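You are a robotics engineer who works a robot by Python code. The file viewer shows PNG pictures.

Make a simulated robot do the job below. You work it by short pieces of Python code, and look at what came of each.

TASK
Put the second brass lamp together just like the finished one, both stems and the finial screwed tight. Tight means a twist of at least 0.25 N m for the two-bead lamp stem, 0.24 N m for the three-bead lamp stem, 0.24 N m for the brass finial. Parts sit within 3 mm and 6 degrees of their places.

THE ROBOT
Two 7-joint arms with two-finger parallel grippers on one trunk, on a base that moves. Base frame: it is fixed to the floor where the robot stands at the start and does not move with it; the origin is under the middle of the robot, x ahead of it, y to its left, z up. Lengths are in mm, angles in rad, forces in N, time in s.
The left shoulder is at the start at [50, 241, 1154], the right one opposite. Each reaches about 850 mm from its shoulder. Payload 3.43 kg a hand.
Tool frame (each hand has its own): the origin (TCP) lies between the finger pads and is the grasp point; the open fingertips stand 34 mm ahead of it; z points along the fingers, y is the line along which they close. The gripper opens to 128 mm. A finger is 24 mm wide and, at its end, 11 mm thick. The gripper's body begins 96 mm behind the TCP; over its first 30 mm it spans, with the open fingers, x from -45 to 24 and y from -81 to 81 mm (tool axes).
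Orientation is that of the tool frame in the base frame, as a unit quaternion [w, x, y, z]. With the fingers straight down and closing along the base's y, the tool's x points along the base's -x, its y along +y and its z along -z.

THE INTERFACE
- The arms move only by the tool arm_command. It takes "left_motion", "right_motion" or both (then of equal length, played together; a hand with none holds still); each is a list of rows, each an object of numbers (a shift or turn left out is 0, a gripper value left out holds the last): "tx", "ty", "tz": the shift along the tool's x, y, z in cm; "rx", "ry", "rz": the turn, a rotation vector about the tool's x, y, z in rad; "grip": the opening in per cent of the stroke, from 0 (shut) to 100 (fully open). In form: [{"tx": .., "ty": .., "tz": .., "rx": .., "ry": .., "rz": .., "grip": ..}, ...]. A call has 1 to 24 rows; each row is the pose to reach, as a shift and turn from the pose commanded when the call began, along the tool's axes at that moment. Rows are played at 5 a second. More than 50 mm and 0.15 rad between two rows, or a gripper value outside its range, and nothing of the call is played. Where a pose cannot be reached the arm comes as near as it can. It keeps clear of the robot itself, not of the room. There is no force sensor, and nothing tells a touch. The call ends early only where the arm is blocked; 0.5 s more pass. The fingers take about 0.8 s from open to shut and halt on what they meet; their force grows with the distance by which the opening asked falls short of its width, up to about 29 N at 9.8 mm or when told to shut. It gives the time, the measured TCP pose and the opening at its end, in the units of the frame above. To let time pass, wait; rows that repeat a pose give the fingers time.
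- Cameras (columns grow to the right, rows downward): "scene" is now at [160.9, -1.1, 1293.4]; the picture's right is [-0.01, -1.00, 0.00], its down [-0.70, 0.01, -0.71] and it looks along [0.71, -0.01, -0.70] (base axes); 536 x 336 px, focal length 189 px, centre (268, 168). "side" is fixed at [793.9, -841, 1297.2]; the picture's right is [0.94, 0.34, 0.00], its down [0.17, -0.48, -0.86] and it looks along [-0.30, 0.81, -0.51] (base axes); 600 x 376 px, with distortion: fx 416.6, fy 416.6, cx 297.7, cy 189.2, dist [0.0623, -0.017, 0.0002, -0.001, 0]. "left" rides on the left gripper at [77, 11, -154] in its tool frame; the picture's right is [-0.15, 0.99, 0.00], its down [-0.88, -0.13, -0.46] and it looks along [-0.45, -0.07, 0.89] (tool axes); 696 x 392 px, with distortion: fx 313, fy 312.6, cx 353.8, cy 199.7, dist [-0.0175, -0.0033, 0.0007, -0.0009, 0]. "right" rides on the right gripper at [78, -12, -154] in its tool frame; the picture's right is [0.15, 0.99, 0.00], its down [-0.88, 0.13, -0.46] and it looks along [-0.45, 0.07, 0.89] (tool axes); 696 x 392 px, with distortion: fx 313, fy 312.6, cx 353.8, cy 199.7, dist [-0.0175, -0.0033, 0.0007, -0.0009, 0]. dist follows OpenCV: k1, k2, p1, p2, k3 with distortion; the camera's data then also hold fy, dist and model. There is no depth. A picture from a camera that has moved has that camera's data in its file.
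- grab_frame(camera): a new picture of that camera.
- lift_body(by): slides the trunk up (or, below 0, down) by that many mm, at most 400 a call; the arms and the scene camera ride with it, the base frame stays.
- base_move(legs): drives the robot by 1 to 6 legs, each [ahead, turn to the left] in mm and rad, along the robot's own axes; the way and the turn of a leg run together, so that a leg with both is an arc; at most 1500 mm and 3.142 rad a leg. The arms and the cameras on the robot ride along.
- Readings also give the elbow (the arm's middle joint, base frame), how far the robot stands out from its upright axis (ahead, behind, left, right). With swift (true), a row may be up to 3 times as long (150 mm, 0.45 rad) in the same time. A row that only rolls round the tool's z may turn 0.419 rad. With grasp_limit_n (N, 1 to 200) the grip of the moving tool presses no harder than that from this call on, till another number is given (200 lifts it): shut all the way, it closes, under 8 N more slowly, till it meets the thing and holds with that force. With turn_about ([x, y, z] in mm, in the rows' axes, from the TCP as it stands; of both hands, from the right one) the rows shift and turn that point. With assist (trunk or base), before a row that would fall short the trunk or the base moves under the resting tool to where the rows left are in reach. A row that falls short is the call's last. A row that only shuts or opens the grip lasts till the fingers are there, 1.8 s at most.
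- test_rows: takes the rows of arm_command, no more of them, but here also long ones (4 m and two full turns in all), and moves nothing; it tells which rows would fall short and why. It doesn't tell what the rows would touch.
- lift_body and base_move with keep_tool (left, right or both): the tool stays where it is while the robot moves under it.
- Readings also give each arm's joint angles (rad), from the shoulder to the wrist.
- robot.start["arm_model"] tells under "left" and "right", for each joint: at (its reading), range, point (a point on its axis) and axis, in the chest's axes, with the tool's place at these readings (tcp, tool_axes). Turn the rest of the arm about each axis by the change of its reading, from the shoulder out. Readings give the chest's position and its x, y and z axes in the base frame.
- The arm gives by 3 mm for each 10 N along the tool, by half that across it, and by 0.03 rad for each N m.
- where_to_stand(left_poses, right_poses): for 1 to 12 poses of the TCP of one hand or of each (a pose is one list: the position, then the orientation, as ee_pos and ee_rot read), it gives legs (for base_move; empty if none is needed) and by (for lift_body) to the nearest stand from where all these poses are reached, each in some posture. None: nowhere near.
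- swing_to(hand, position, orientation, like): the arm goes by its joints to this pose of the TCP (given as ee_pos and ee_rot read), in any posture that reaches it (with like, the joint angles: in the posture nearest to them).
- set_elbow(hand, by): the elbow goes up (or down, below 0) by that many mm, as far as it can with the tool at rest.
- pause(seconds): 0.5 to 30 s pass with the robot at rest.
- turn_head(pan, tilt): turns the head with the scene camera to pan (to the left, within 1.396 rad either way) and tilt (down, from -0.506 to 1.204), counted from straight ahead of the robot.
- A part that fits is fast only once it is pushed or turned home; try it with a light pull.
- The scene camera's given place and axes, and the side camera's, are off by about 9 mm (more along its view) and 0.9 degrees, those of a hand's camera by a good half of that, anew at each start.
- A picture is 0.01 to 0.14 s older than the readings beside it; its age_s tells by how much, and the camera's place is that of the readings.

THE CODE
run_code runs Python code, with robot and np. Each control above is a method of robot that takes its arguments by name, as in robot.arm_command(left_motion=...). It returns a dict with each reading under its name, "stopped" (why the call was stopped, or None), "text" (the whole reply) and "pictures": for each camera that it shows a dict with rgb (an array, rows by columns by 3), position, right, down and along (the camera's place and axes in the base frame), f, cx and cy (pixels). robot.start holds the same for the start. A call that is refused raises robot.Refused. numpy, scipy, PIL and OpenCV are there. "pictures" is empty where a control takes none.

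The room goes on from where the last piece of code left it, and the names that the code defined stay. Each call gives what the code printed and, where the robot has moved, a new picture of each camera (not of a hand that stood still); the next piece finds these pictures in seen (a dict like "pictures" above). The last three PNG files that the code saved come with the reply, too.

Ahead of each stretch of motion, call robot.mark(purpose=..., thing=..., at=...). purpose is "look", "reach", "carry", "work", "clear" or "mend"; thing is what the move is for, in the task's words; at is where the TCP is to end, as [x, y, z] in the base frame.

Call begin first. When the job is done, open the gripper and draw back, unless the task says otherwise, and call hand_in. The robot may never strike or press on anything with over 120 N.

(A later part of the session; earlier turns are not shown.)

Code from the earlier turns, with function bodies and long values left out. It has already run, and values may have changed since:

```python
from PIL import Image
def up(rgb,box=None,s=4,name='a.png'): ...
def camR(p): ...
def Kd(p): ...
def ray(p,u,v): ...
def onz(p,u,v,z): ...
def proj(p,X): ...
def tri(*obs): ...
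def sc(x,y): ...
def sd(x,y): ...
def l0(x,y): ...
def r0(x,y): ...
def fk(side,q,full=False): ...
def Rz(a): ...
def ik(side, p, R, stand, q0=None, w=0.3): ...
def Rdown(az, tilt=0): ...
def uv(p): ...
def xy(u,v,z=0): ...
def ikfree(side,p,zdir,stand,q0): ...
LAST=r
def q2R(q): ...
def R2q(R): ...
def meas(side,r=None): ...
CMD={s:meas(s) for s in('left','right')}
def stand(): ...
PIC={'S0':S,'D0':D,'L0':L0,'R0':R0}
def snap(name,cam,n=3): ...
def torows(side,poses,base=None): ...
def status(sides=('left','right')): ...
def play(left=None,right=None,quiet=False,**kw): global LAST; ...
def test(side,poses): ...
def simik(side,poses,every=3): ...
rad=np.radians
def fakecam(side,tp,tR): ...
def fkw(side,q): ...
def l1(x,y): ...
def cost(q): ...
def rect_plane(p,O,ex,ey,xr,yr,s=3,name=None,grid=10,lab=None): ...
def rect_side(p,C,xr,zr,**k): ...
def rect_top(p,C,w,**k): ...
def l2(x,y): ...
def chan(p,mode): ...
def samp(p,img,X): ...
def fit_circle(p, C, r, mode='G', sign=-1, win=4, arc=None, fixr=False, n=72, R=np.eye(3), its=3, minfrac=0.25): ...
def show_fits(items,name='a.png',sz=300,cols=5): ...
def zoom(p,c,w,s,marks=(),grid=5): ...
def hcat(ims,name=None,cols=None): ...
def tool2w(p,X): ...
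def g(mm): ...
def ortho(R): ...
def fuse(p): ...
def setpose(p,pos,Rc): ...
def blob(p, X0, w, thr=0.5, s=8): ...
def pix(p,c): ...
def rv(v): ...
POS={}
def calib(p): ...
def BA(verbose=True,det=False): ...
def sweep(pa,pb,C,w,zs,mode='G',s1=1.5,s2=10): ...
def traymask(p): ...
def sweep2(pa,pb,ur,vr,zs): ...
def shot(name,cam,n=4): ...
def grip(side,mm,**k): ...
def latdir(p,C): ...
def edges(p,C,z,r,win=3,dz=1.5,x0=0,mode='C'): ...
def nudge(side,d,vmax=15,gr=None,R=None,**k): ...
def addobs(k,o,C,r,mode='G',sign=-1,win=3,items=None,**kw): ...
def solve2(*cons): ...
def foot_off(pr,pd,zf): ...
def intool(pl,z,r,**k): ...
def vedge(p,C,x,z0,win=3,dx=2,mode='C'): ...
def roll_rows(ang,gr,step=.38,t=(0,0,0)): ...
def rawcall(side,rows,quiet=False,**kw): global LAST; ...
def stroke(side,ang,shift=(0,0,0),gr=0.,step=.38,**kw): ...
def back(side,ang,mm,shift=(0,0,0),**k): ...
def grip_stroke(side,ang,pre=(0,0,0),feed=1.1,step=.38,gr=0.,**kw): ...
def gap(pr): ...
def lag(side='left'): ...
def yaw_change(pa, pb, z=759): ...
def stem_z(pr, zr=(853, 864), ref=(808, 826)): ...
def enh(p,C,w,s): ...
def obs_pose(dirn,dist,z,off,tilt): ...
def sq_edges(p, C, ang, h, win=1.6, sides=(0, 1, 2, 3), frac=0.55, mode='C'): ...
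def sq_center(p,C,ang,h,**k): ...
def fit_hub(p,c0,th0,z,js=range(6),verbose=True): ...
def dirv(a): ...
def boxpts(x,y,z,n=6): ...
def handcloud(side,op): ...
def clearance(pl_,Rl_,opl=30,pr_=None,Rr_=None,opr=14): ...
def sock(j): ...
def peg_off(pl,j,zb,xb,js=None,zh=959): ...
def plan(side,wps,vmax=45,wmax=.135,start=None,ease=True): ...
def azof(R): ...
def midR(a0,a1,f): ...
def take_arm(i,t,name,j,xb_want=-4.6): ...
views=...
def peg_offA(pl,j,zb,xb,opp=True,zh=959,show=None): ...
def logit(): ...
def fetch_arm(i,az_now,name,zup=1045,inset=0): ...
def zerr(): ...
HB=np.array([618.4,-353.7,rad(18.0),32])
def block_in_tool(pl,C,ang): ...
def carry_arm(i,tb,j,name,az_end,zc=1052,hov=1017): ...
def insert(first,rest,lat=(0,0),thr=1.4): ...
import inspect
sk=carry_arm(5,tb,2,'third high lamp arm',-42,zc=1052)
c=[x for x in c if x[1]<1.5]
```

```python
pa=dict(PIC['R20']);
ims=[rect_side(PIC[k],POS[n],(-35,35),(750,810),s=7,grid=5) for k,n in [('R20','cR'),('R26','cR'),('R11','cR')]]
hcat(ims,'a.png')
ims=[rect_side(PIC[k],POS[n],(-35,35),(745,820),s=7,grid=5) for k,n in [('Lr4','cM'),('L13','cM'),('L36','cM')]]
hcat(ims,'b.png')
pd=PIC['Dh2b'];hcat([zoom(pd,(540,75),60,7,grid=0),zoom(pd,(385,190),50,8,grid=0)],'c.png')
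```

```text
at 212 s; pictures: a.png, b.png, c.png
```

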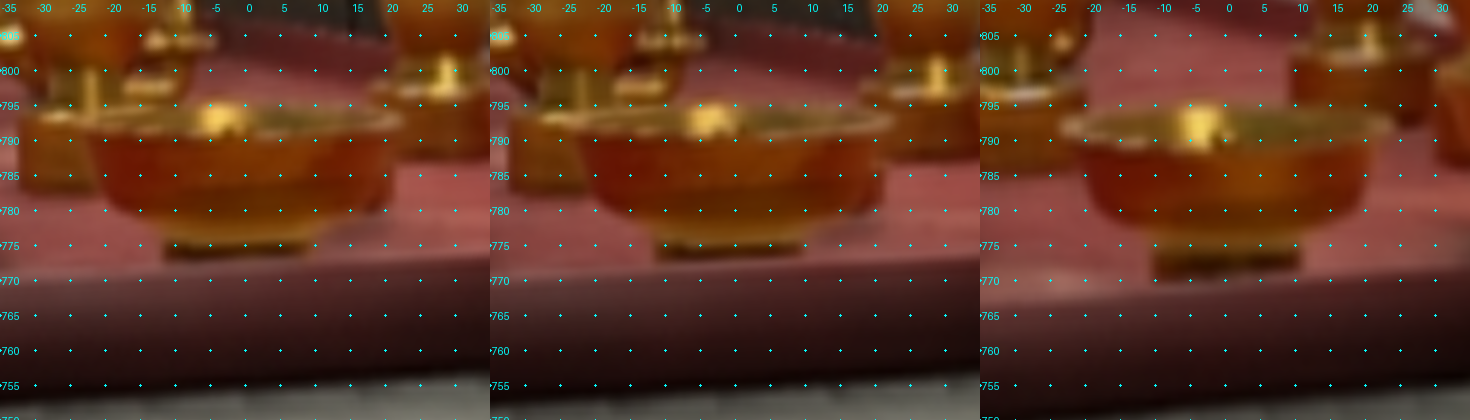

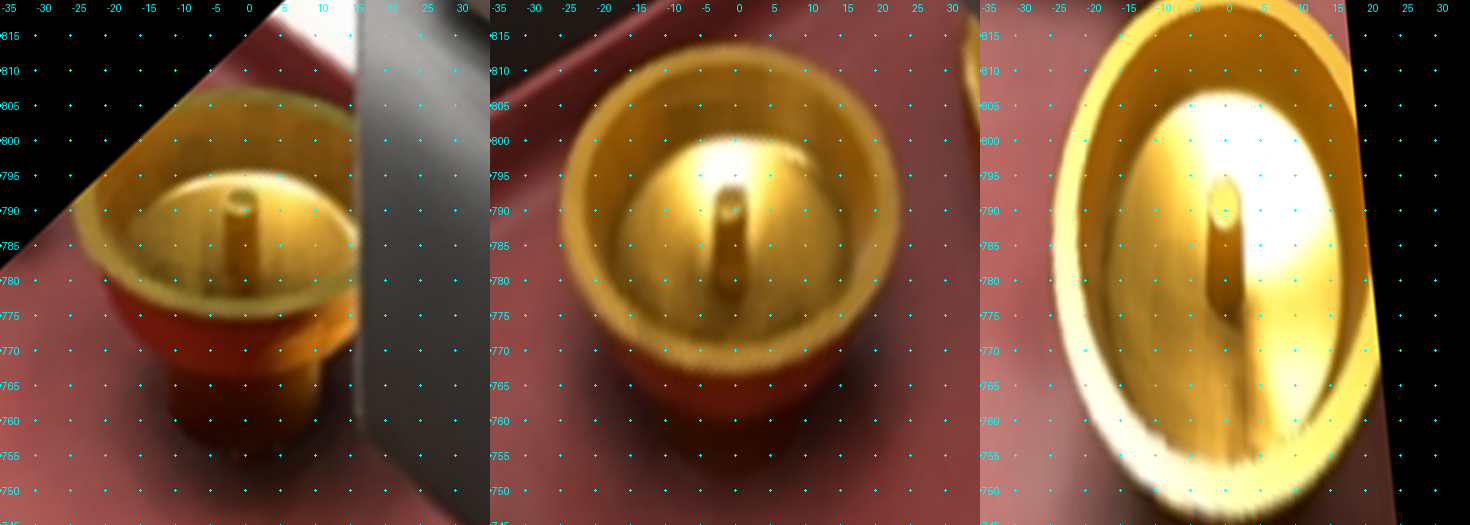

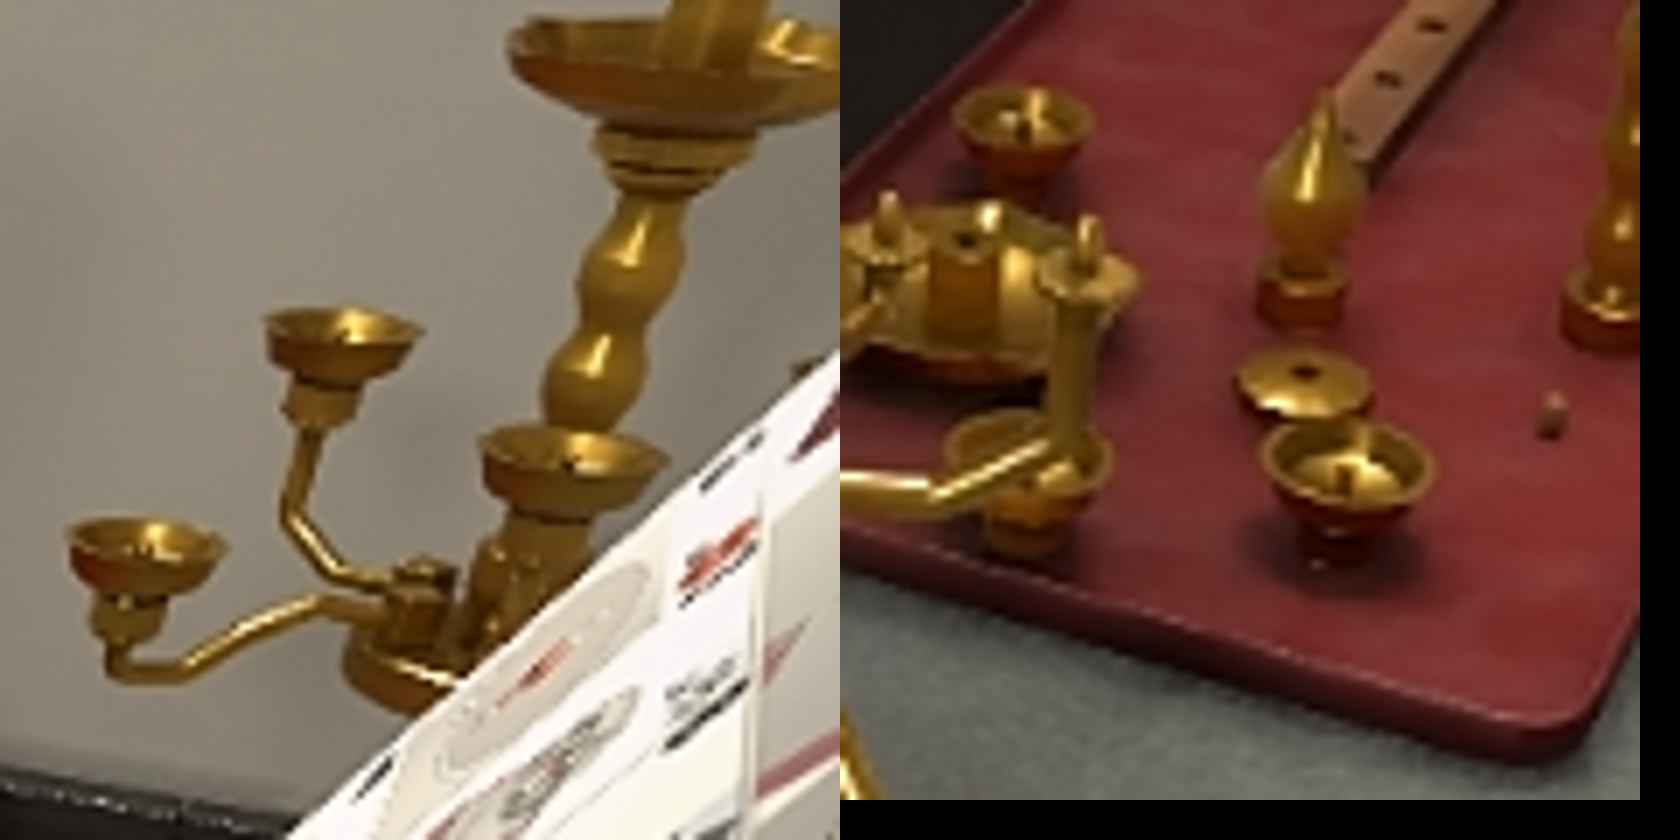

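```python
pr=PIC['Rh2b'];Image.fromarray(pr['rgb']).resize((1392,784),Image.BICUBIC).save('a.png')
PL={}
for j in range(6):
    a=HB[2]+j*np.pi/3;hi=j%2==0
    PL[j]=np.array([HB[0],HB[1],1014.5 if hi else 965.5])+(85 if hi else 113)*dirv(a)
items=[]
for k,js in [('Lh2b',(1,2,3)),('Lh2',(1,3)),('Lh4b',(3,4,5)),('Lh4',(3,5)),('L56',(0,1,5)),('L54',(1,5)),('L52',(3,)),('L48',(5,)),('L41',(1,))]:
    for j in js:
        f=fit_circle(PIC[k],PL[j],8.6,'C',win=4,n=48)
        if f is None: print(k,j,'none');continue
        print(k,j,f['C'].round(2),round(f['r'],2),f['n'],(f['C']-PL[j]).round(1));items.append((PIC[k],f,'%s %d'%(k,j)))
show_fits(items,'b.png',sz=230,cols=6)
```

```text
Lh2b 1 [ 642.4 -239.   965.5] 5.72 28 [0.5 4.1 0. ]
Lh2b 2 [ 554.4 -295.6 1014.5] 8.53 44 [-0.8  1.2  0. ]
Lh2b 3 [ 505.6 -389.2  965.5] 8.51 39 [-5.4 -0.6  0. ]
Lh2 1 [ 645.5 -243.9  965.5] 12.31 24 [ 3.6 -0.7  0. ]
Lh2 3 [ 508.  -387.7  965.5] 7.42 15 [-2.9  0.9  0. ]
Lh4b 3 [ 508.8 -389.4  965.5] 7.94 17 [-2.2 -0.8  0. ]
Lh4b 4 [ 600.  -437.4 1014.5] 8.69 41 [-0.8 -0.6  0. ]
Lh4b 5 [ 705.5 -433.6  965.5] 8.48 40 [ 3.1 -4.3  0. ]
Lh4 3 [ 510.7 -391.5  965.5] 9.1 19 [-0.2 -2.9  0. ]
Lh4 5 [ 702.3 -430.8  965.5] 9.53 17 [-0.1 -1.5  0. ]
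L56 0 [ 701.1 -327.  1014.5] 8.65 45 [1.9 0.4 0. ]
L56 1 [ 645.5 -239.3  965.5] 7.8 23 [3.6 3.8 0. ]
L56 5 [ 697.8 -427.6  965.5] 10.21 17 [-4.6  1.7  0. ]
L54 1 [ 644.2 -238.1  965.5] 8.69 47 [2.3 5.1 0. ]
L54 5 [ 700.1 -432.9  965.5] 11.07 13 [-2.3 -3.6  0. ]
L52 3 [ 508.3 -390.   965.5] 6.25 16 [-2.6 -1.4  0. ]
L48 5 [ 703.8 -430.3  965.5] 4.87 15 [ 1.4 -1.   0. ]
L41 1 [ 642.6 -238.1  965.5] 8.6 30 [0.7 5.1 0. ]
at 212 s; pictures: a.png, b.png
```

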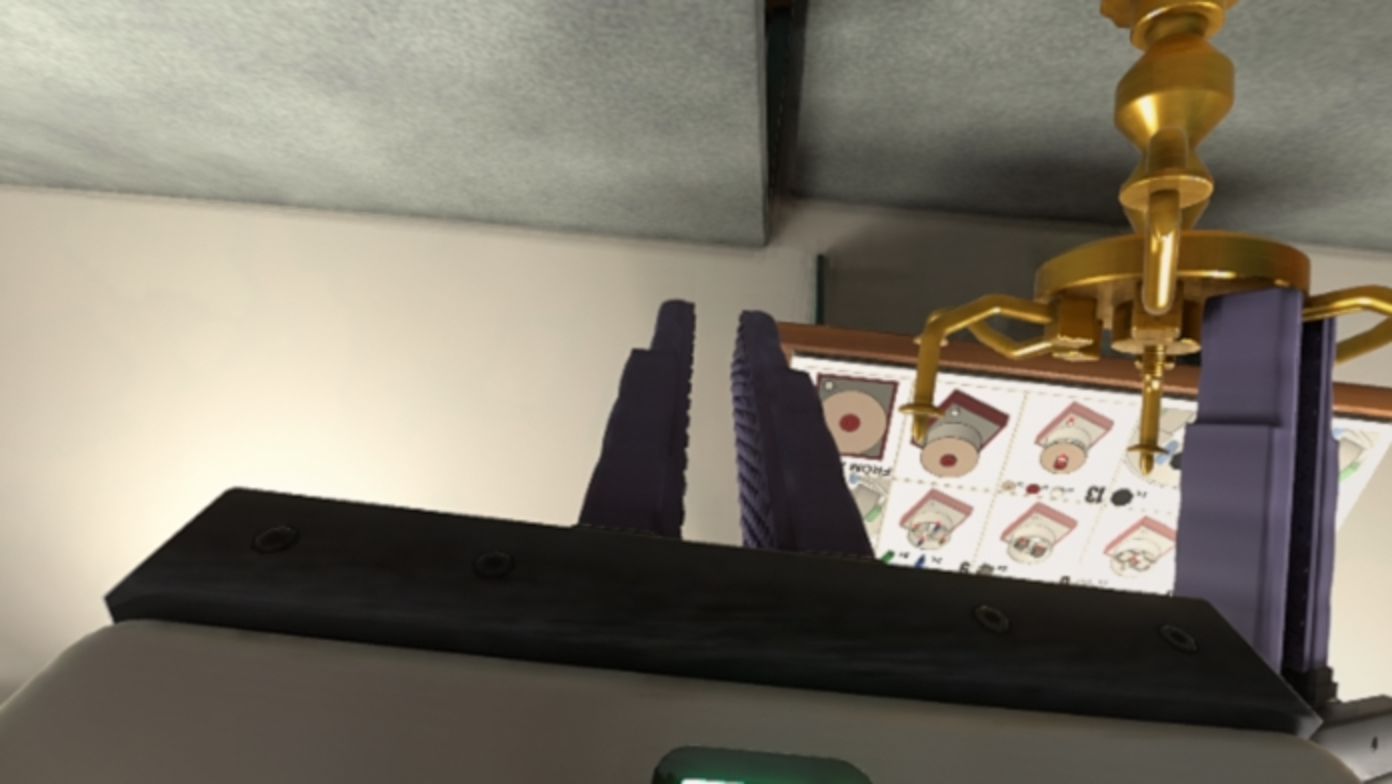

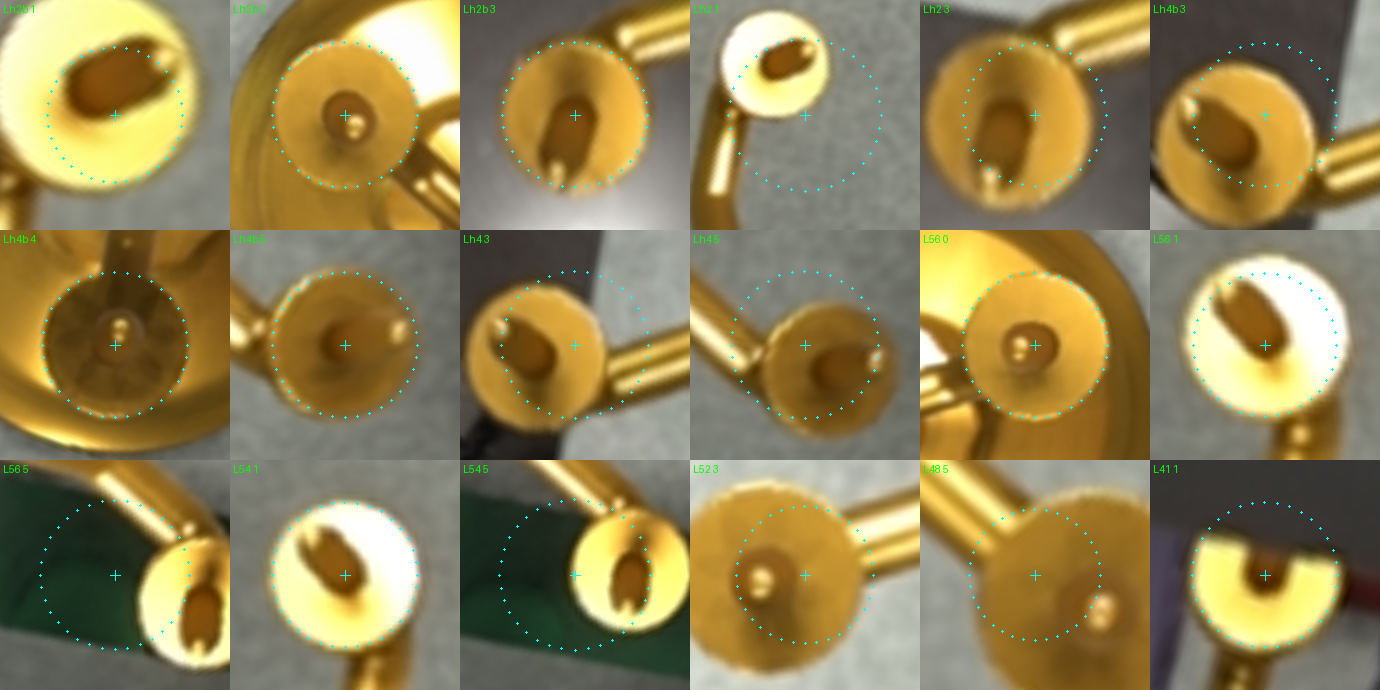

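```python
for j in (1,3,5): PL[j]=np.array([HB[0],HB[1],967.])+117.5*dirv(HB[2]+j*np.pi/3)
def fit_search(p,C,r,rng=3,step=1.5,**k):
    best=None
    for dx in np.arange(-rng,rng+.1,step):
        for dy in np.arange(-rng,rng+.1,step):
            f=fit_circle(p,np.array(C)+[dx,dy,0],r,'C',win=2,n=48,fixr=True,**k)
            if f is not None and (best is None or f['n']-f['med']>best['n']-best['med']): best=f
    return best
items=[];OBS={j:[] for j in range(6)}
for k,js in [('Lh2b',(1,2,3)),('Lh2',(1,3)),('Lh4b',(3,4,5)),('Lh4',(3,5)),('L56',(0,1,5)),('L54',(1,5)),('L52',(3,)),('L48',(5,))]:
    for j in js:
        f=fit_search(PIC[k],PL[j],8.55)
        f2=fit_circle(PIC[k],f['C'],8.55,'C',win=1.5,n=48)
        print(k,j,f2['C'].round(2),round(f2['r'],2),f2['n'],(f2['C']-PL[j]).round(1));items.append((PIC[k],f2,'%s %d'%(k,j)));OBS[j].append((PIC[k],*f2['px']))
show_fits(items,'b.png',sz=230,cols=6)
for j in (1,3,5):
    X,e=tri(*OBS[j]);d=X-[HB[0],HB[1],0];print(j,X.round(1),e,np.hypot(*d[:2]).round(1),np.degrees(np.arctan2(d[1],d[0])).round(1))
```

```text
Lh2b 1 [ 639.7 -237.   967. ] 8.43 47 [-3.1  1.8  0. ]
Lh2b 2 [ 554.4 -295.6 1014.5] 8.52 45 [-0.8  1.2  0. ]
Lh2b 3 [ 505.8 -388.3  967. ] 8.47 41 [-0.8  1.7  0. ]
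Lh2 1 [ 639.7 -235.9  967. ] 8.48 48 [-3.1  2.9  0. ]
Lh2 3 [ 505.5 -387.5  967. ] 8.7 47 [-1.2  2.5  0. ]
Lh4b 3 [ 506.1 -393.4  967. ] 8.79 45 [-0.6 -3.4  0. ]
Lh4b 4 [ 600.  -437.4 1014.5] 8.69 41 [-0.8 -0.6  0. ]
Lh4b 5 [ 704.5 -433.9  967. ] 8.44 42 [-1.2 -1.6  0. ]
Lh4 3 [ 506.5 -393.5  967. ] 8.72 44 [-0.1 -3.5  0. ]
Lh4 5 [ 704.6 -434.3  967. ] 8.62 36 [-1.1 -2.   0. ]
L56 0 [ 701.2 -327.  1014.5] 8.64 47 [1.9 0.4 0. ]
L56 1 [ 646.3 -239.   967. ] 8.61 48 [ 3.5 -0.2  0. ]
L56 5 [ 709.9 -430.7  967. ] 8.6 45 [4.2 1.6 0. ]
L54 1 [ 644.8 -238.7  967. ] 8.63 48 [1.9 0.1 0. ]
L54 5 [ 708.5 -431.4  967. ] 8.63 46 [2.8 0.9 0. ]
L52 3 [ 504.8 -390.5  967. ] 8.49 46 [-1.8 -0.4  0. ]
L48 5 [ 708.2 -432.9  967. ] 8.45 46 [ 2.5 -0.5  0. ]
1 [ 642.9 -235.7  960.5] [0.3, 0.9, 0.6, 0.8] 120.6 78.3
3 [ 504.4 -391.2  961.4] [0.6, 0.6, 0.8, 0.5, 0.6] 120.0 -161.8
5 [ 708.3 -433.5  961.4] [0.6, 0.6, 1.1, 0.8, 0.6] 120.2 -41.6
at 212 s; pictures: b.png
```

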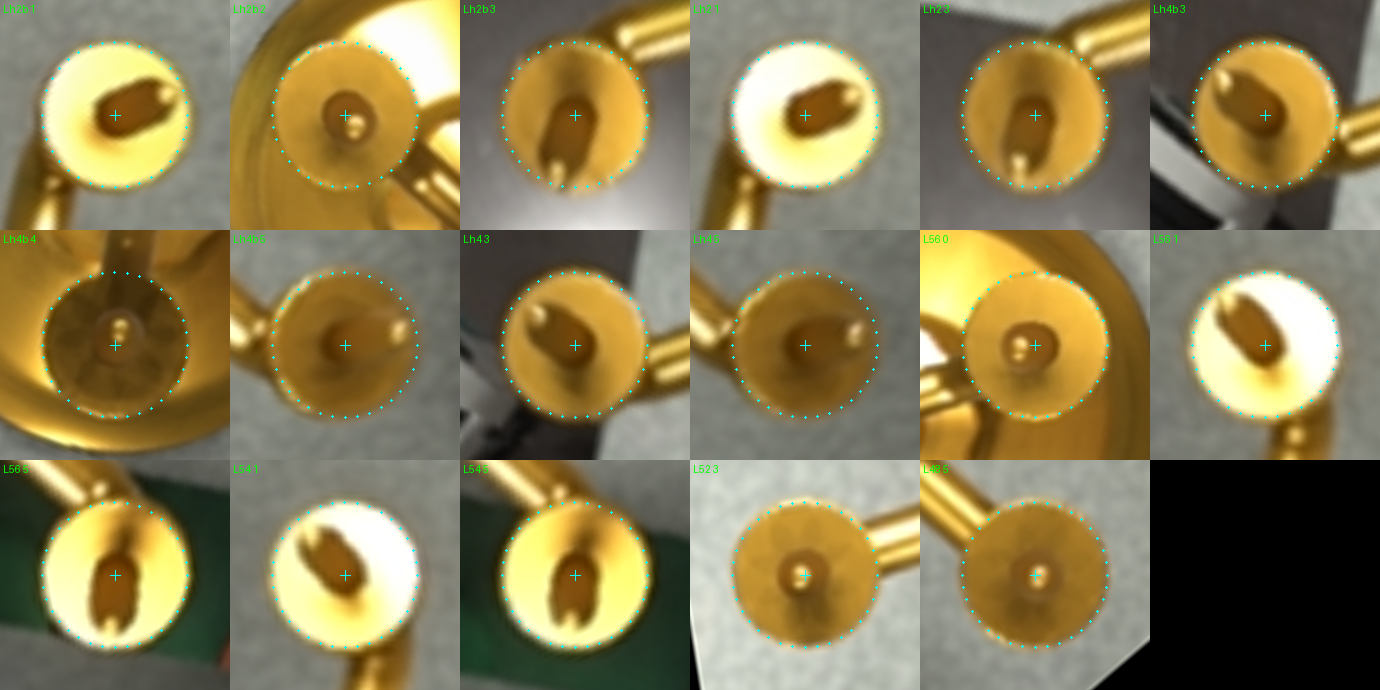

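```python
for j in (1,3,5): PL[j]=tri(*OBS[j])[0];PL[j][2]=961.3
for j in (0,2,4): PL[j]=np.array([HB[0],HB[1],1014.5])+86.2*dirv(HB[2]+j*np.pi/3)
pr=PIC['Rh2b'];pd=PIC['Dh2b']
def pv(p,j,s=10,w=16): return rect_side(p,PL[j],(-w,w),(PL[j][2]-15,PL[j][2]+22),s=s,grid=5)
hcat([pv(pr,j) for j in (0,3,4,5)],'a.png');hcat([pv(pd,j,s=8) for j in (0,1,3,4,5)],'b.png')
print(PL)
```

```text
{0: array([ 700.4, -327.1, 1014.5]), 1: array([ 642.9, -235.7,  961.3]), 2: array([ 554.3, -296. , 1014.5]), 3: array([ 504.4, -391.2,  961.3]), 4: array([ 600.5, -438. , 1014.5]), 5: array([ 708.3, -433.5,  961.3])}
at 212 s; pictures: a.png, b.png
```

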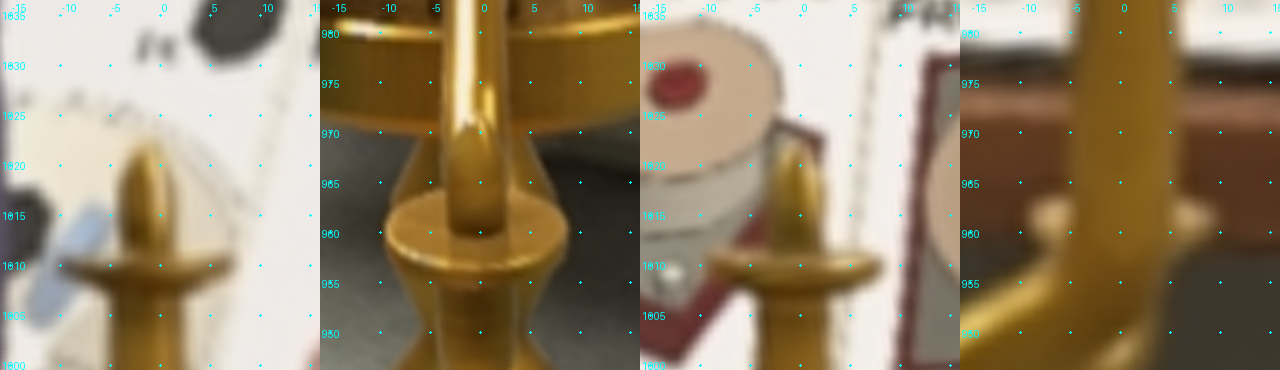

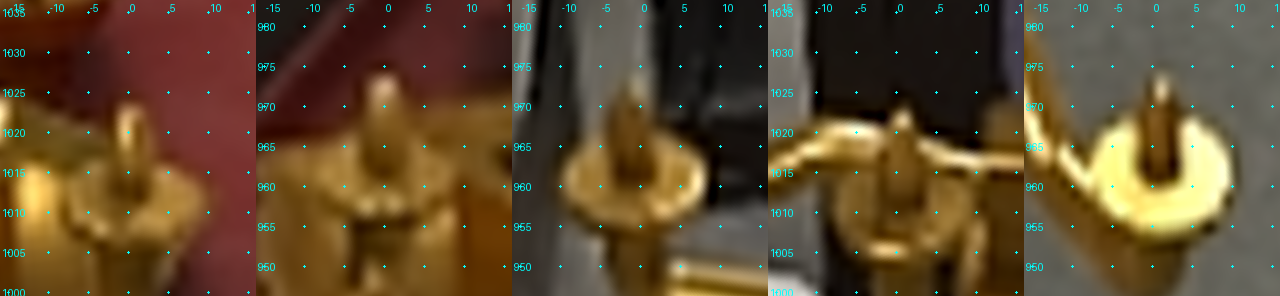

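```python
for j in range(6): PL[j][2]=1010.7 if j%2==0 else 960.8
print([ (np.round(x['range'],2).tolist()) for x in robot.start['arm_model']['left']['joints']] if 'joints' in robot.start['arm_model']['left'] else robot.start['arm_model']['left'].keys())
p0,Rn=CMD['left']
for n in ['cR','cBR','cFR','cM','boss']:
    for az in (90,):
        C=np.array(POS[n])*[1,1,0]
        ps=plan('left',[(p0*[1,1,0]+[0,0,1070],None,None),(xy(660,-100,1070),midR(-42,az,.5),None),(C+[0,0,920],Rdown(rad(az)),None),(C+[0,0,813],None,None)])
        print(n,az);test('left',ps);simik('left',ps,30)
```

```text
dict_keys(['at', 'range', 'point', 'axis', 'slides', 'tcp', 'tool_axes'])
cR 90
23 rows; every row is in reach
0 [ 639 -223] 1015 0.0 [ 1.58  0.42 -1.42  1.64 -1.55  1.73 -1.92] [682  70] 1204
22 [635  74] 813 0.0 [ 1.11  1.37 -1.66  2.23 -1.99  1.21  0.11] [599 350] 1161
cBR 90
23 rows; every row is in reach
0 [ 639 -223] 1015 0.0 [ 1.58  0.42 -1.42  1.64 -1.55  1.73 -1.92] [682  70] 1204
22 [714 114] 813 0.0 [ 1.15  1.42 -1.63  1.98 -1.83  1.17 -0.22] [591 360] 1171
cFR 90
23 rows; left hand would fall short: row 17, 18, 19, 20, 21, 22, 23 (row 17: joint 4 at its end (1 is at the shoulder); short by 10.0 mm and 0.035 rad; the last pose is in reach with the trunk moved by -350.0 mm; with assist the robot looks for a place from which the rows are in reach)
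0 [ 639 -223] 1015 0.0 [ 1.58  0.42 -1.42  1.64 -1.55  1.73 -1.92] [682  70] 1204
22 [534  78] 813 8.5 [-0.38  0.7  -0.1   2.48 -2.49  1.89 -0.21] [425 340] 970
cM 90
24 rows; left hand would fall short: row 17, 18, 19, 20, 21, 22, 23, 24 (row 17: joint 4 at its end (1 is at the shoulder); short by 45.0 mm and 0.122 rad; another posture of the arm reaches the last pose; with assist the robot looks for a place from which the rows are in reach)
0 [ 639 -223] 1015 0.0 [ 1.58  0.42 -1.42  1.64 -1.55  1.72 -1.92] [682  70] 1204
23 [548 275] 813 0.0 [ 0.37  2.06 -1.53  2.37 -2.19  0.5  -0.13] [492 398] 1317
boss 90
23 rows; left hand would fall short: row 17, 18, 19, 20, 21, 22, 23 (row 17: joint 4 at its end (1 is at the shoulder); short by 11.0 mm and 0.035 rad; another posture of the arm reaches the last pose; with assist the robot looks for a place from which the rows are in reach)
0 [ 639 -223] 1015 0.0 [ 1.58  0.42 -1.42  1.64 -1.55  1.73 -1.92] [682  70] 1204
22 [570 175] 813 0.0 [-0.69  2.21 -0.47  2.44 -2.48  0.46  0.71] [621 282] 1325
at 212 s; pictures: scene, side
```

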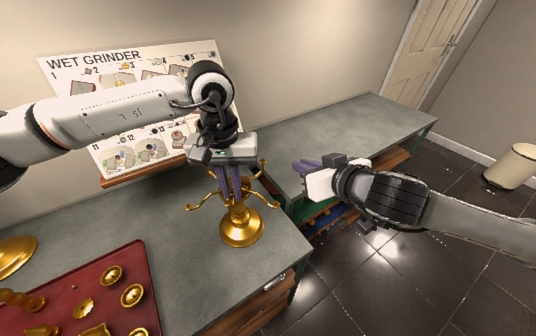

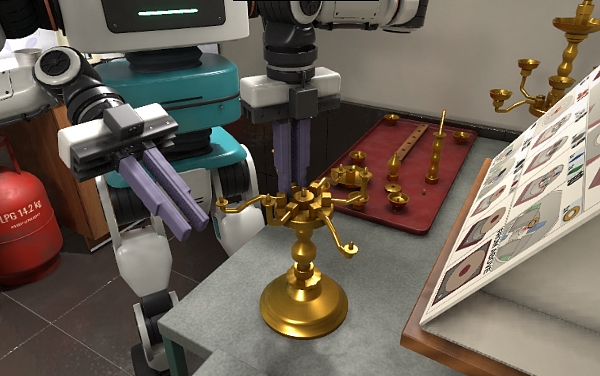

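```python
def cupR(az,tilt=0): return Rdown(rad(az),rad(tilt))
def cup_grasp(n,R): return np.array(POS[n],float)-R@np.array([0,0,20.5])
p0,Rn=CMD['left']
robot.mark(purpose='clear',thing='lamp arm',at=(p0*[1,1,0]+[0,0,1062]).tolist())
grip('left',21,quiet=True)
Rc=cupR(90);tg=cup_grasp('cR',Rc)
robot.mark(purpose='reach',thing='first cup',at=tg.tolist())
ps=plan('left',[(p0+[0,0,28],None,None,20),(p0*[1,1,0]+[0,0,1062],None,None),(xy(645,-90,1055),midR(-42,90,.35),g(35)),(xy(640,40,930),midR(-42,90,.9),g(62)),(tg+[0,0,55],Rc,None),(tg+[0,0,20],None,None,25),(tg,None,None,12)])
test('left',ps);play(left=ps)
def cup_in_tool(pl,C,show=None):
    tp,tR=pl['best'];az=np.degrees(azof(tR))
    arc=[(az+180-55,az+180+55),(az-30,az+30)]
    f=fit_circle(pl,C,24.3,'C',win=2.5,arc=arc,fixr=True,n=120)
    t=tR.T@(f['C']-tp);print('cup',f['C'].round(2),f['n'],f['tot'],'in tool',t.round(2))
    if show: show_fits([(pl,f,'')],show,sz=600)
    return t
pl=shot('Lc1','left');t=cup_in_tool(pl,POS['cR'],'a.png')
```

```text
note None ["left joints allow a turn about the tool's z of: [1.047, -4.887]"]
24 rows; every row is in reach
note None ["left joints allow a turn about the tool's z of: [3.142, -2.793]"]
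left pos [639.4 -32.7 810.8] uv [635.6  76.6] err [ 0.6  2.3 -1.9] rerr [-0.001  0.001 -0.003] open 61.1 q [1.229, 1.377, -1.787, 2.232, -1.983, 1.189, 0.105] elb [600. 347.] 1164.2
t 218.5 chest [197.5, -75.2, 1197.1] base [198.0, -79.5, -0.735]
cup [638.1 -34.8 792.2] 56 57 in tool [ 1.9  1.2 18.8]
at 219 s; pictures: scene, left, side, a.png
```

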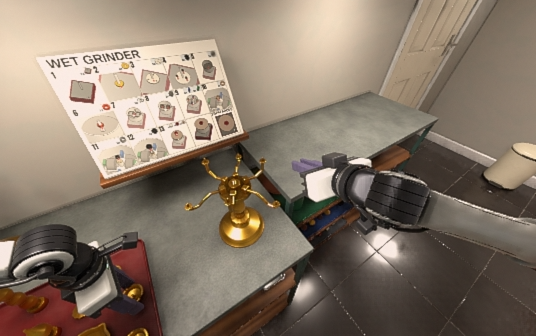

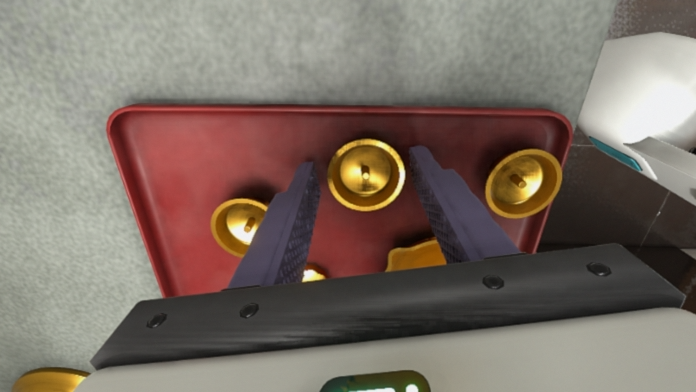

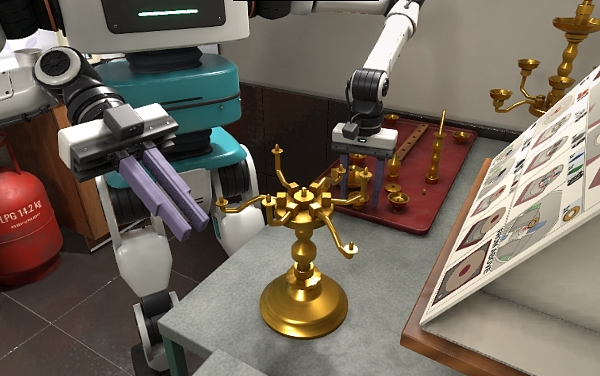

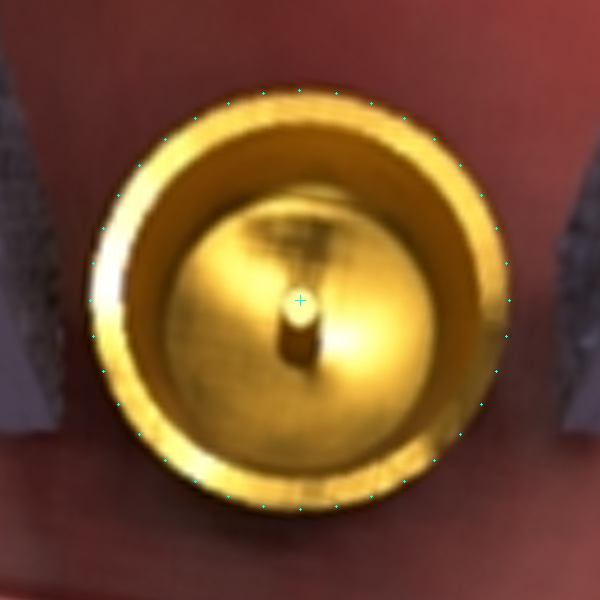

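```python
p0,Rn=CMD['left'];p1=p0+Rn@np.array([0,t[1]*.5,0])
play(left=[(p1,Rn,0.)],quiet=True)
pl=shot('Lc1g','left');tc=cup_in_tool(pl,POS['cR'],'a.png');print(LAST['left_opening'])
for j in range(6):
    print(j,[clearance(PL[j]+[0,0,dz],Rc,60) for dz in (48,120)])
```

```text
note None ["left joints allow a turn about the tool's z of: [3.142, -2.793]"]
cup [637.6 -35.1 792.2] 55 57 in tool [ 1.7  0.  19.6]
45.3
0 [176, 191]
1 [156, 188]
2 [96, 108]
3 [6, 5]
4 [37, 78]
5 [118, 124]
at 220 s; pictures: scene, left, side, a.png
```

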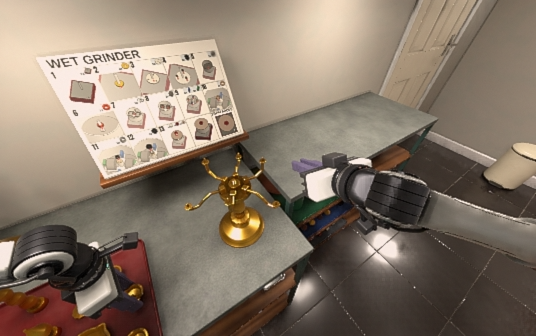

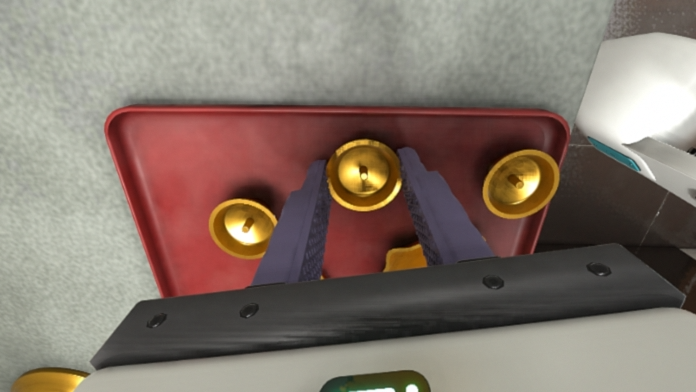

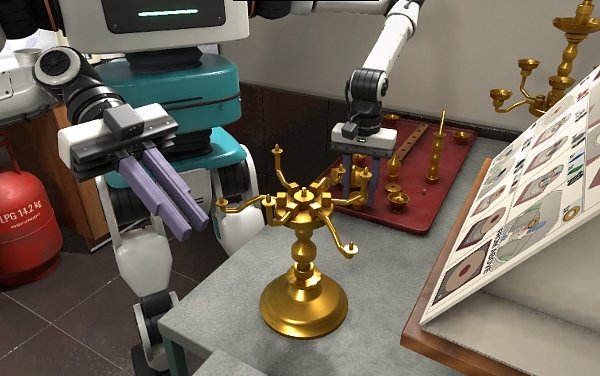

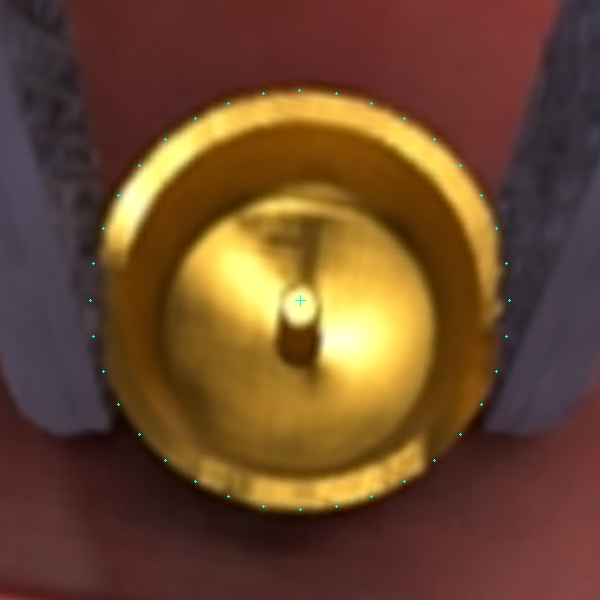

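```python
CH=29.2
def cup_tcp(j,tc,R,above): return PL[j]+[0,0,above+CH]-R@np.array([tc[0],0,tc[2]])
def cup_views(tag,j,tc,cams=('right','side')):
    pl=shot('L'+tag,'left');ps_=[shot({'right':'R','side':'D'}[c]+tag,c) for c in cams]
    z=PL[j][2];hcat([rect_side(p,PL[j],(-35,35),(z-15,z+60),s=10,grid=5) for p in ps_],'a.png')
    tp,tR=pl['best'];t=cup_in_tool(pl,tp+tR@tc);C=tp+tR@t
    print('cup-pin',(C-PL[j]-[0,0,CH]).round(2))
    for k in range(6):
        px=proj(pl,PL[k])[0]
        if k!=j and 15<px[0]<680 and 15<px[1]<265:
            f=fit_search(pl,PL[k],8.7)
            if f is not None: print(' plate',k,px.round(),(f['C']-PL[k]).round(2),f['n'])
    return pl,ps_
p0,Rn=CMD['left'];tg=cup_tcp(5,tc,Rc,16.5)
robot.mark(purpose='carry',thing='first cup onto its arm',at=(tg-[0,0,16.5]).tolist())
ps=plan('left',[(p0+[0,0,20],None,None,12),(p0+[0,0,70],None,None,35),(xy(650,-20,1000),None,None),(xy(675,-120,1088),None,None),(tg*[1,1,0]+[0,0,1084],None,None),(tg+[0,0,10],None,None,24),(tg,None,None,4)],vmax=44)
test('left',ps);simik('left',ps,5)
```

```text
21 rows; every row is in reach
0 [634  74] 818 0.0 [ 1.24  1.38 -1.77  2.25 -1.97  1.21  0.12] [601 350] 1167
5 [644  13] 958 0.0 [ 1.54  1.24 -1.54  2.27 -1.58  1.57  0.2 ] [633 313] 1193
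10 [ 685 -140] 1087 0.0 [ 1.77  0.66 -1.44  1.7  -1.38  1.8   0.23] [684 150] 1251
15 [ 771 -304] 1068 0.0 [ 1.75 -0.03 -1.54  0.5  -1.5   1.74 -0.3 ] [620 -50] 1253
20 [ 771 -304] 1026 0.0 [ 1.68  0.02 -1.56  0.6  -1.52  1.67 -0.25] [631 -40] 1231
at 220 s; pictures: scene, side
```

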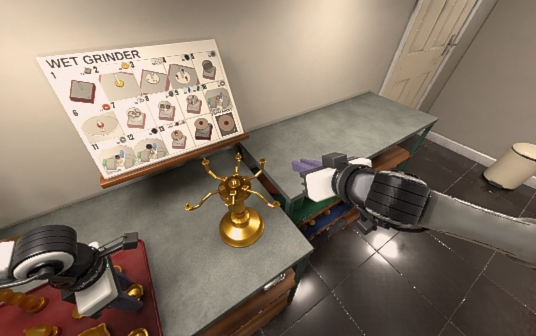

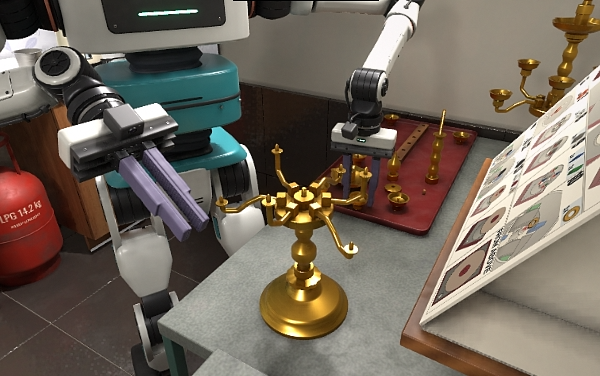

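```python
play(left=ps)
pl,(pr,pd)=cup_views('c1h',5,tc)
```

```text
note None ["left joints allow a turn about the tool's z of: [2.618, -3.142]"]
left pos [ 707.2 -432.6 1024.9] uv [ 770.5 -305.9] err [-1.1 -0.8 -1.2] rerr [-0.001  0.001 -0.003] open 44.8 q [1.679, 0.023, -1.531, 0.607, -1.543, 1.684, -0.25] elb [632. -41.] 1225.8
t 224.4 chest [196.4, -77.1, 1193.3] base [198.0, -79.5, -0.735]
cup [ 707.1 -433.7 1005.4] 57 57 in tool [ 1.7  0.  19.6]
cup-pin [-1.2 -0.3 15.3]
 plate 3 [625. 168.] [-1.2 -1.   0. ] 37
 plate 4 [543. 148.] [ 0.1 -0.2  0. ] 40
at 224 s; pictures: scene, left, side, a.png
```

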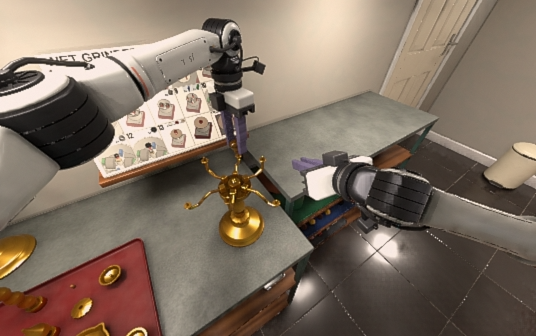

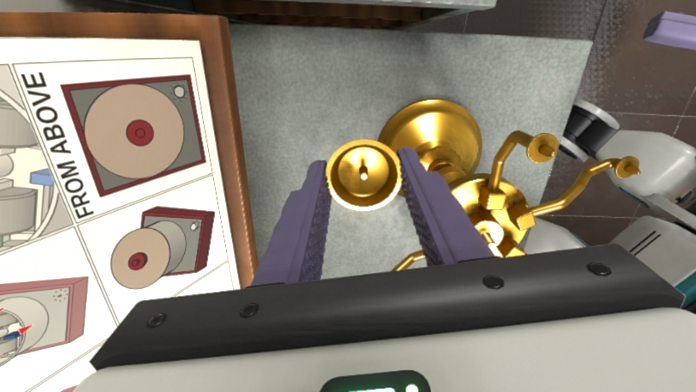

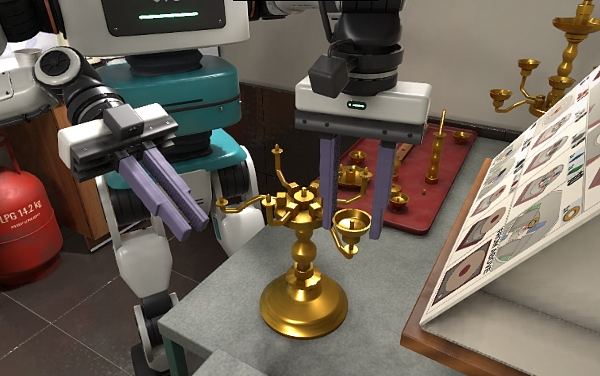

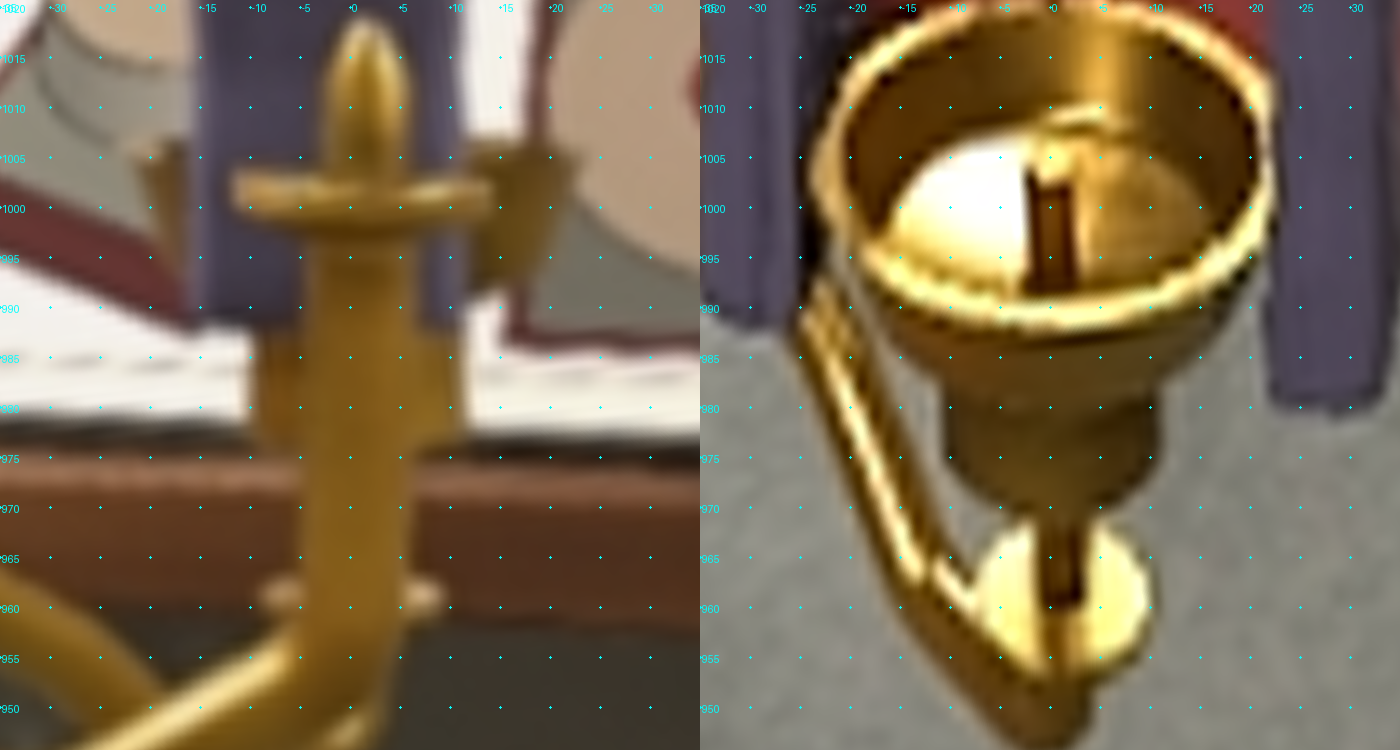

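```python
def cup_down(lat,h,first=8.5,push=1.3):
    z0=zerr();zs=LAST['left_ee_pos'][2]
    nudge('left',[lat[0],lat[1],-first],vmax=2.8,quiet=True);print('z',LAST['left_ee_pos'][2],'zerr',round(z0,1),round(zerr(),1))
    if zerr()-z0>1.6 and zerr()>.9: print('HELD UP');return False
    rest=h-(zs-LAST['left_ee_pos'][2])
    nudge('left',[0,0,-(rest+push)],vmax=3);print('went',round(zs-LAST['left_ee_pos'][2],1),'of',h);return True
ok=cup_down((0.7,0.3),15.3)
pl,(pr,pd)=cup_views('c1d',5,tc)
```

```text
note None ["left joints allow a turn about the tool's z of: [2.618, -3.142]"]
z 1016.6 zerr -1.2 -1.0
note None ["left joints allow a turn about the tool's z of: [2.618, -3.142]"]
left pos [ 709.1 -429.8 1008.5] uv [ 771.9 -302.8] err [ 0.1  1.7 -0.8] rerr [-0.001  0.001 -0.003] open 44.8 q [1.653, 0.035, -1.538, 0.627, -1.55, 1.658, -0.244] elb [635. -38.] 1219.3
t 227.2 chest [196.3, -77.0, 1193.4] base [198.0, -79.5, -0.735]
went 16.4 of 15.3
cup [ 709.6 -432.8  989. ] 57 57 in tool [ 1.7  0.  19.6]
cup-pin [ 1.2  0.7 -1.1]
 plate 3 [646. 175.] [ 0.1 -1.2  0. ] 36
 plate 4 [565. 155.] [ 1.7 -0.5  0. ] 34
at 227 s; pictures: scene, left, side, a.png
```

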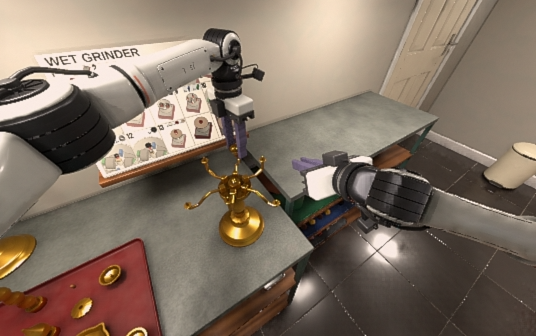

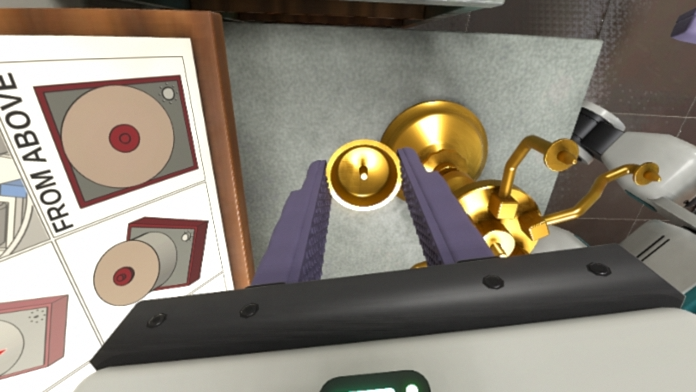

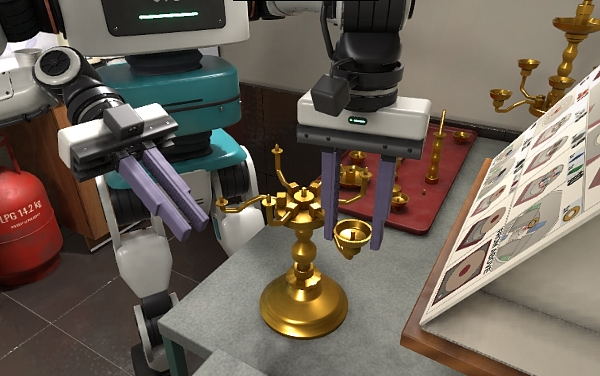

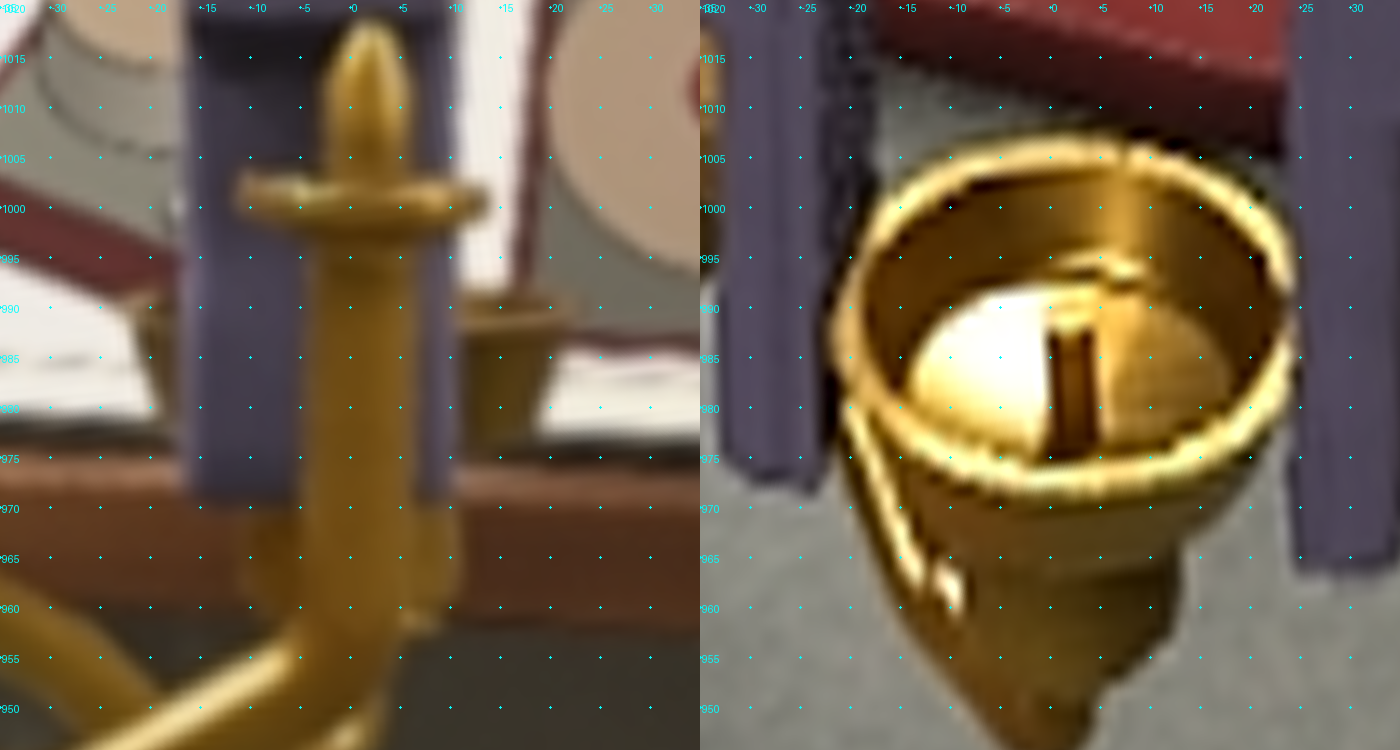

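```python
def fetch_cup(n,Rg,name,zup,via,vgrip=None):
    p0,Rn=CMD['left']
    robot.mark(purpose='clear',thing='cup',at=(p0*[1,1,0]+[0,0,zup]).tolist())
    grip('left',60,quiet=True)
    tg=cup_grasp(n,Rg)+[0,0,1]
    robot.mark(purpose='reach',thing=name,at=tg.tolist())
    wps=[(p0+[0,0,20],None,None,20),(p0*[1,1,0]+[0,0,zup],None,None)]+via+[(tg+[0,0,55],Rg,g(62)),(tg+[0,0,20],None,None,25),(tg,None,None,12)]
    ps=plan('left',wps);test('left',ps);return ps
def take_cup(n,tag):
    pl=shot('L'+tag,'left');t=cup_in_tool(pl,POS[n])
    if abs(t[1])>3.5 or abs(t[0])>6: print('OFF');return None
    p0,Rn=CMD['left'];play(left=[(p0+Rn@np.array([0,t[1]*.5,0]),Rn,0.)],quiet=True)
    pl=shot('L'+tag+'g','left');tc=cup_in_tool(pl,POS[n]);print('opening',LAST['left_opening']);return tc
ps=fetch_cup('cBR',Rc,'second cup',1075,[(xy(700,-110,1075),None,None),(xy(712,60,930),None,None)])
play(left=ps)
tc=take_cup('cBR','c2')
pr=shot('Rc1r','right');pd=shot('Dc1r','side');hcat([rect_side(p,PL[5],(-35,35),(945,1020),s=10,grid=5) for p in (pr,pd)],'a.png')
```

```text
note None ["left joints allow a turn about the tool's z of: [2.618, -3.142]"]
18 rows; every row is in reach
note None ["left joints allow a turn about the tool's z of: [2.793, -3.142]"]
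left pos [723.6  -9.5 812.9] uv [714.7 113.8] err [-0.3 -0.9 -0.8] rerr [-0.    -0.003 -0.003] open 62.0 q [1.185, 1.428, -1.648, 1.99, -1.824, 1.178, -0.223] elb [594. 360.] 1166.9
t 232.1 chest [196.4, -77.1, 1193.3] base [197.9, -79.5, -0.735]
cup [723.4  -8.4 792.2] 55 57 in tool [-1.1  0.1 19.9]
note None ["left joints allow a turn about the tool's z of: [2.793, -3.142]"]
cup [723.2  -8.2 792.2] 56 57 in tool [-1.3 -0.  20.3]
opening 45.9
at 233 s; pictures: scene, left, side, a.png
```

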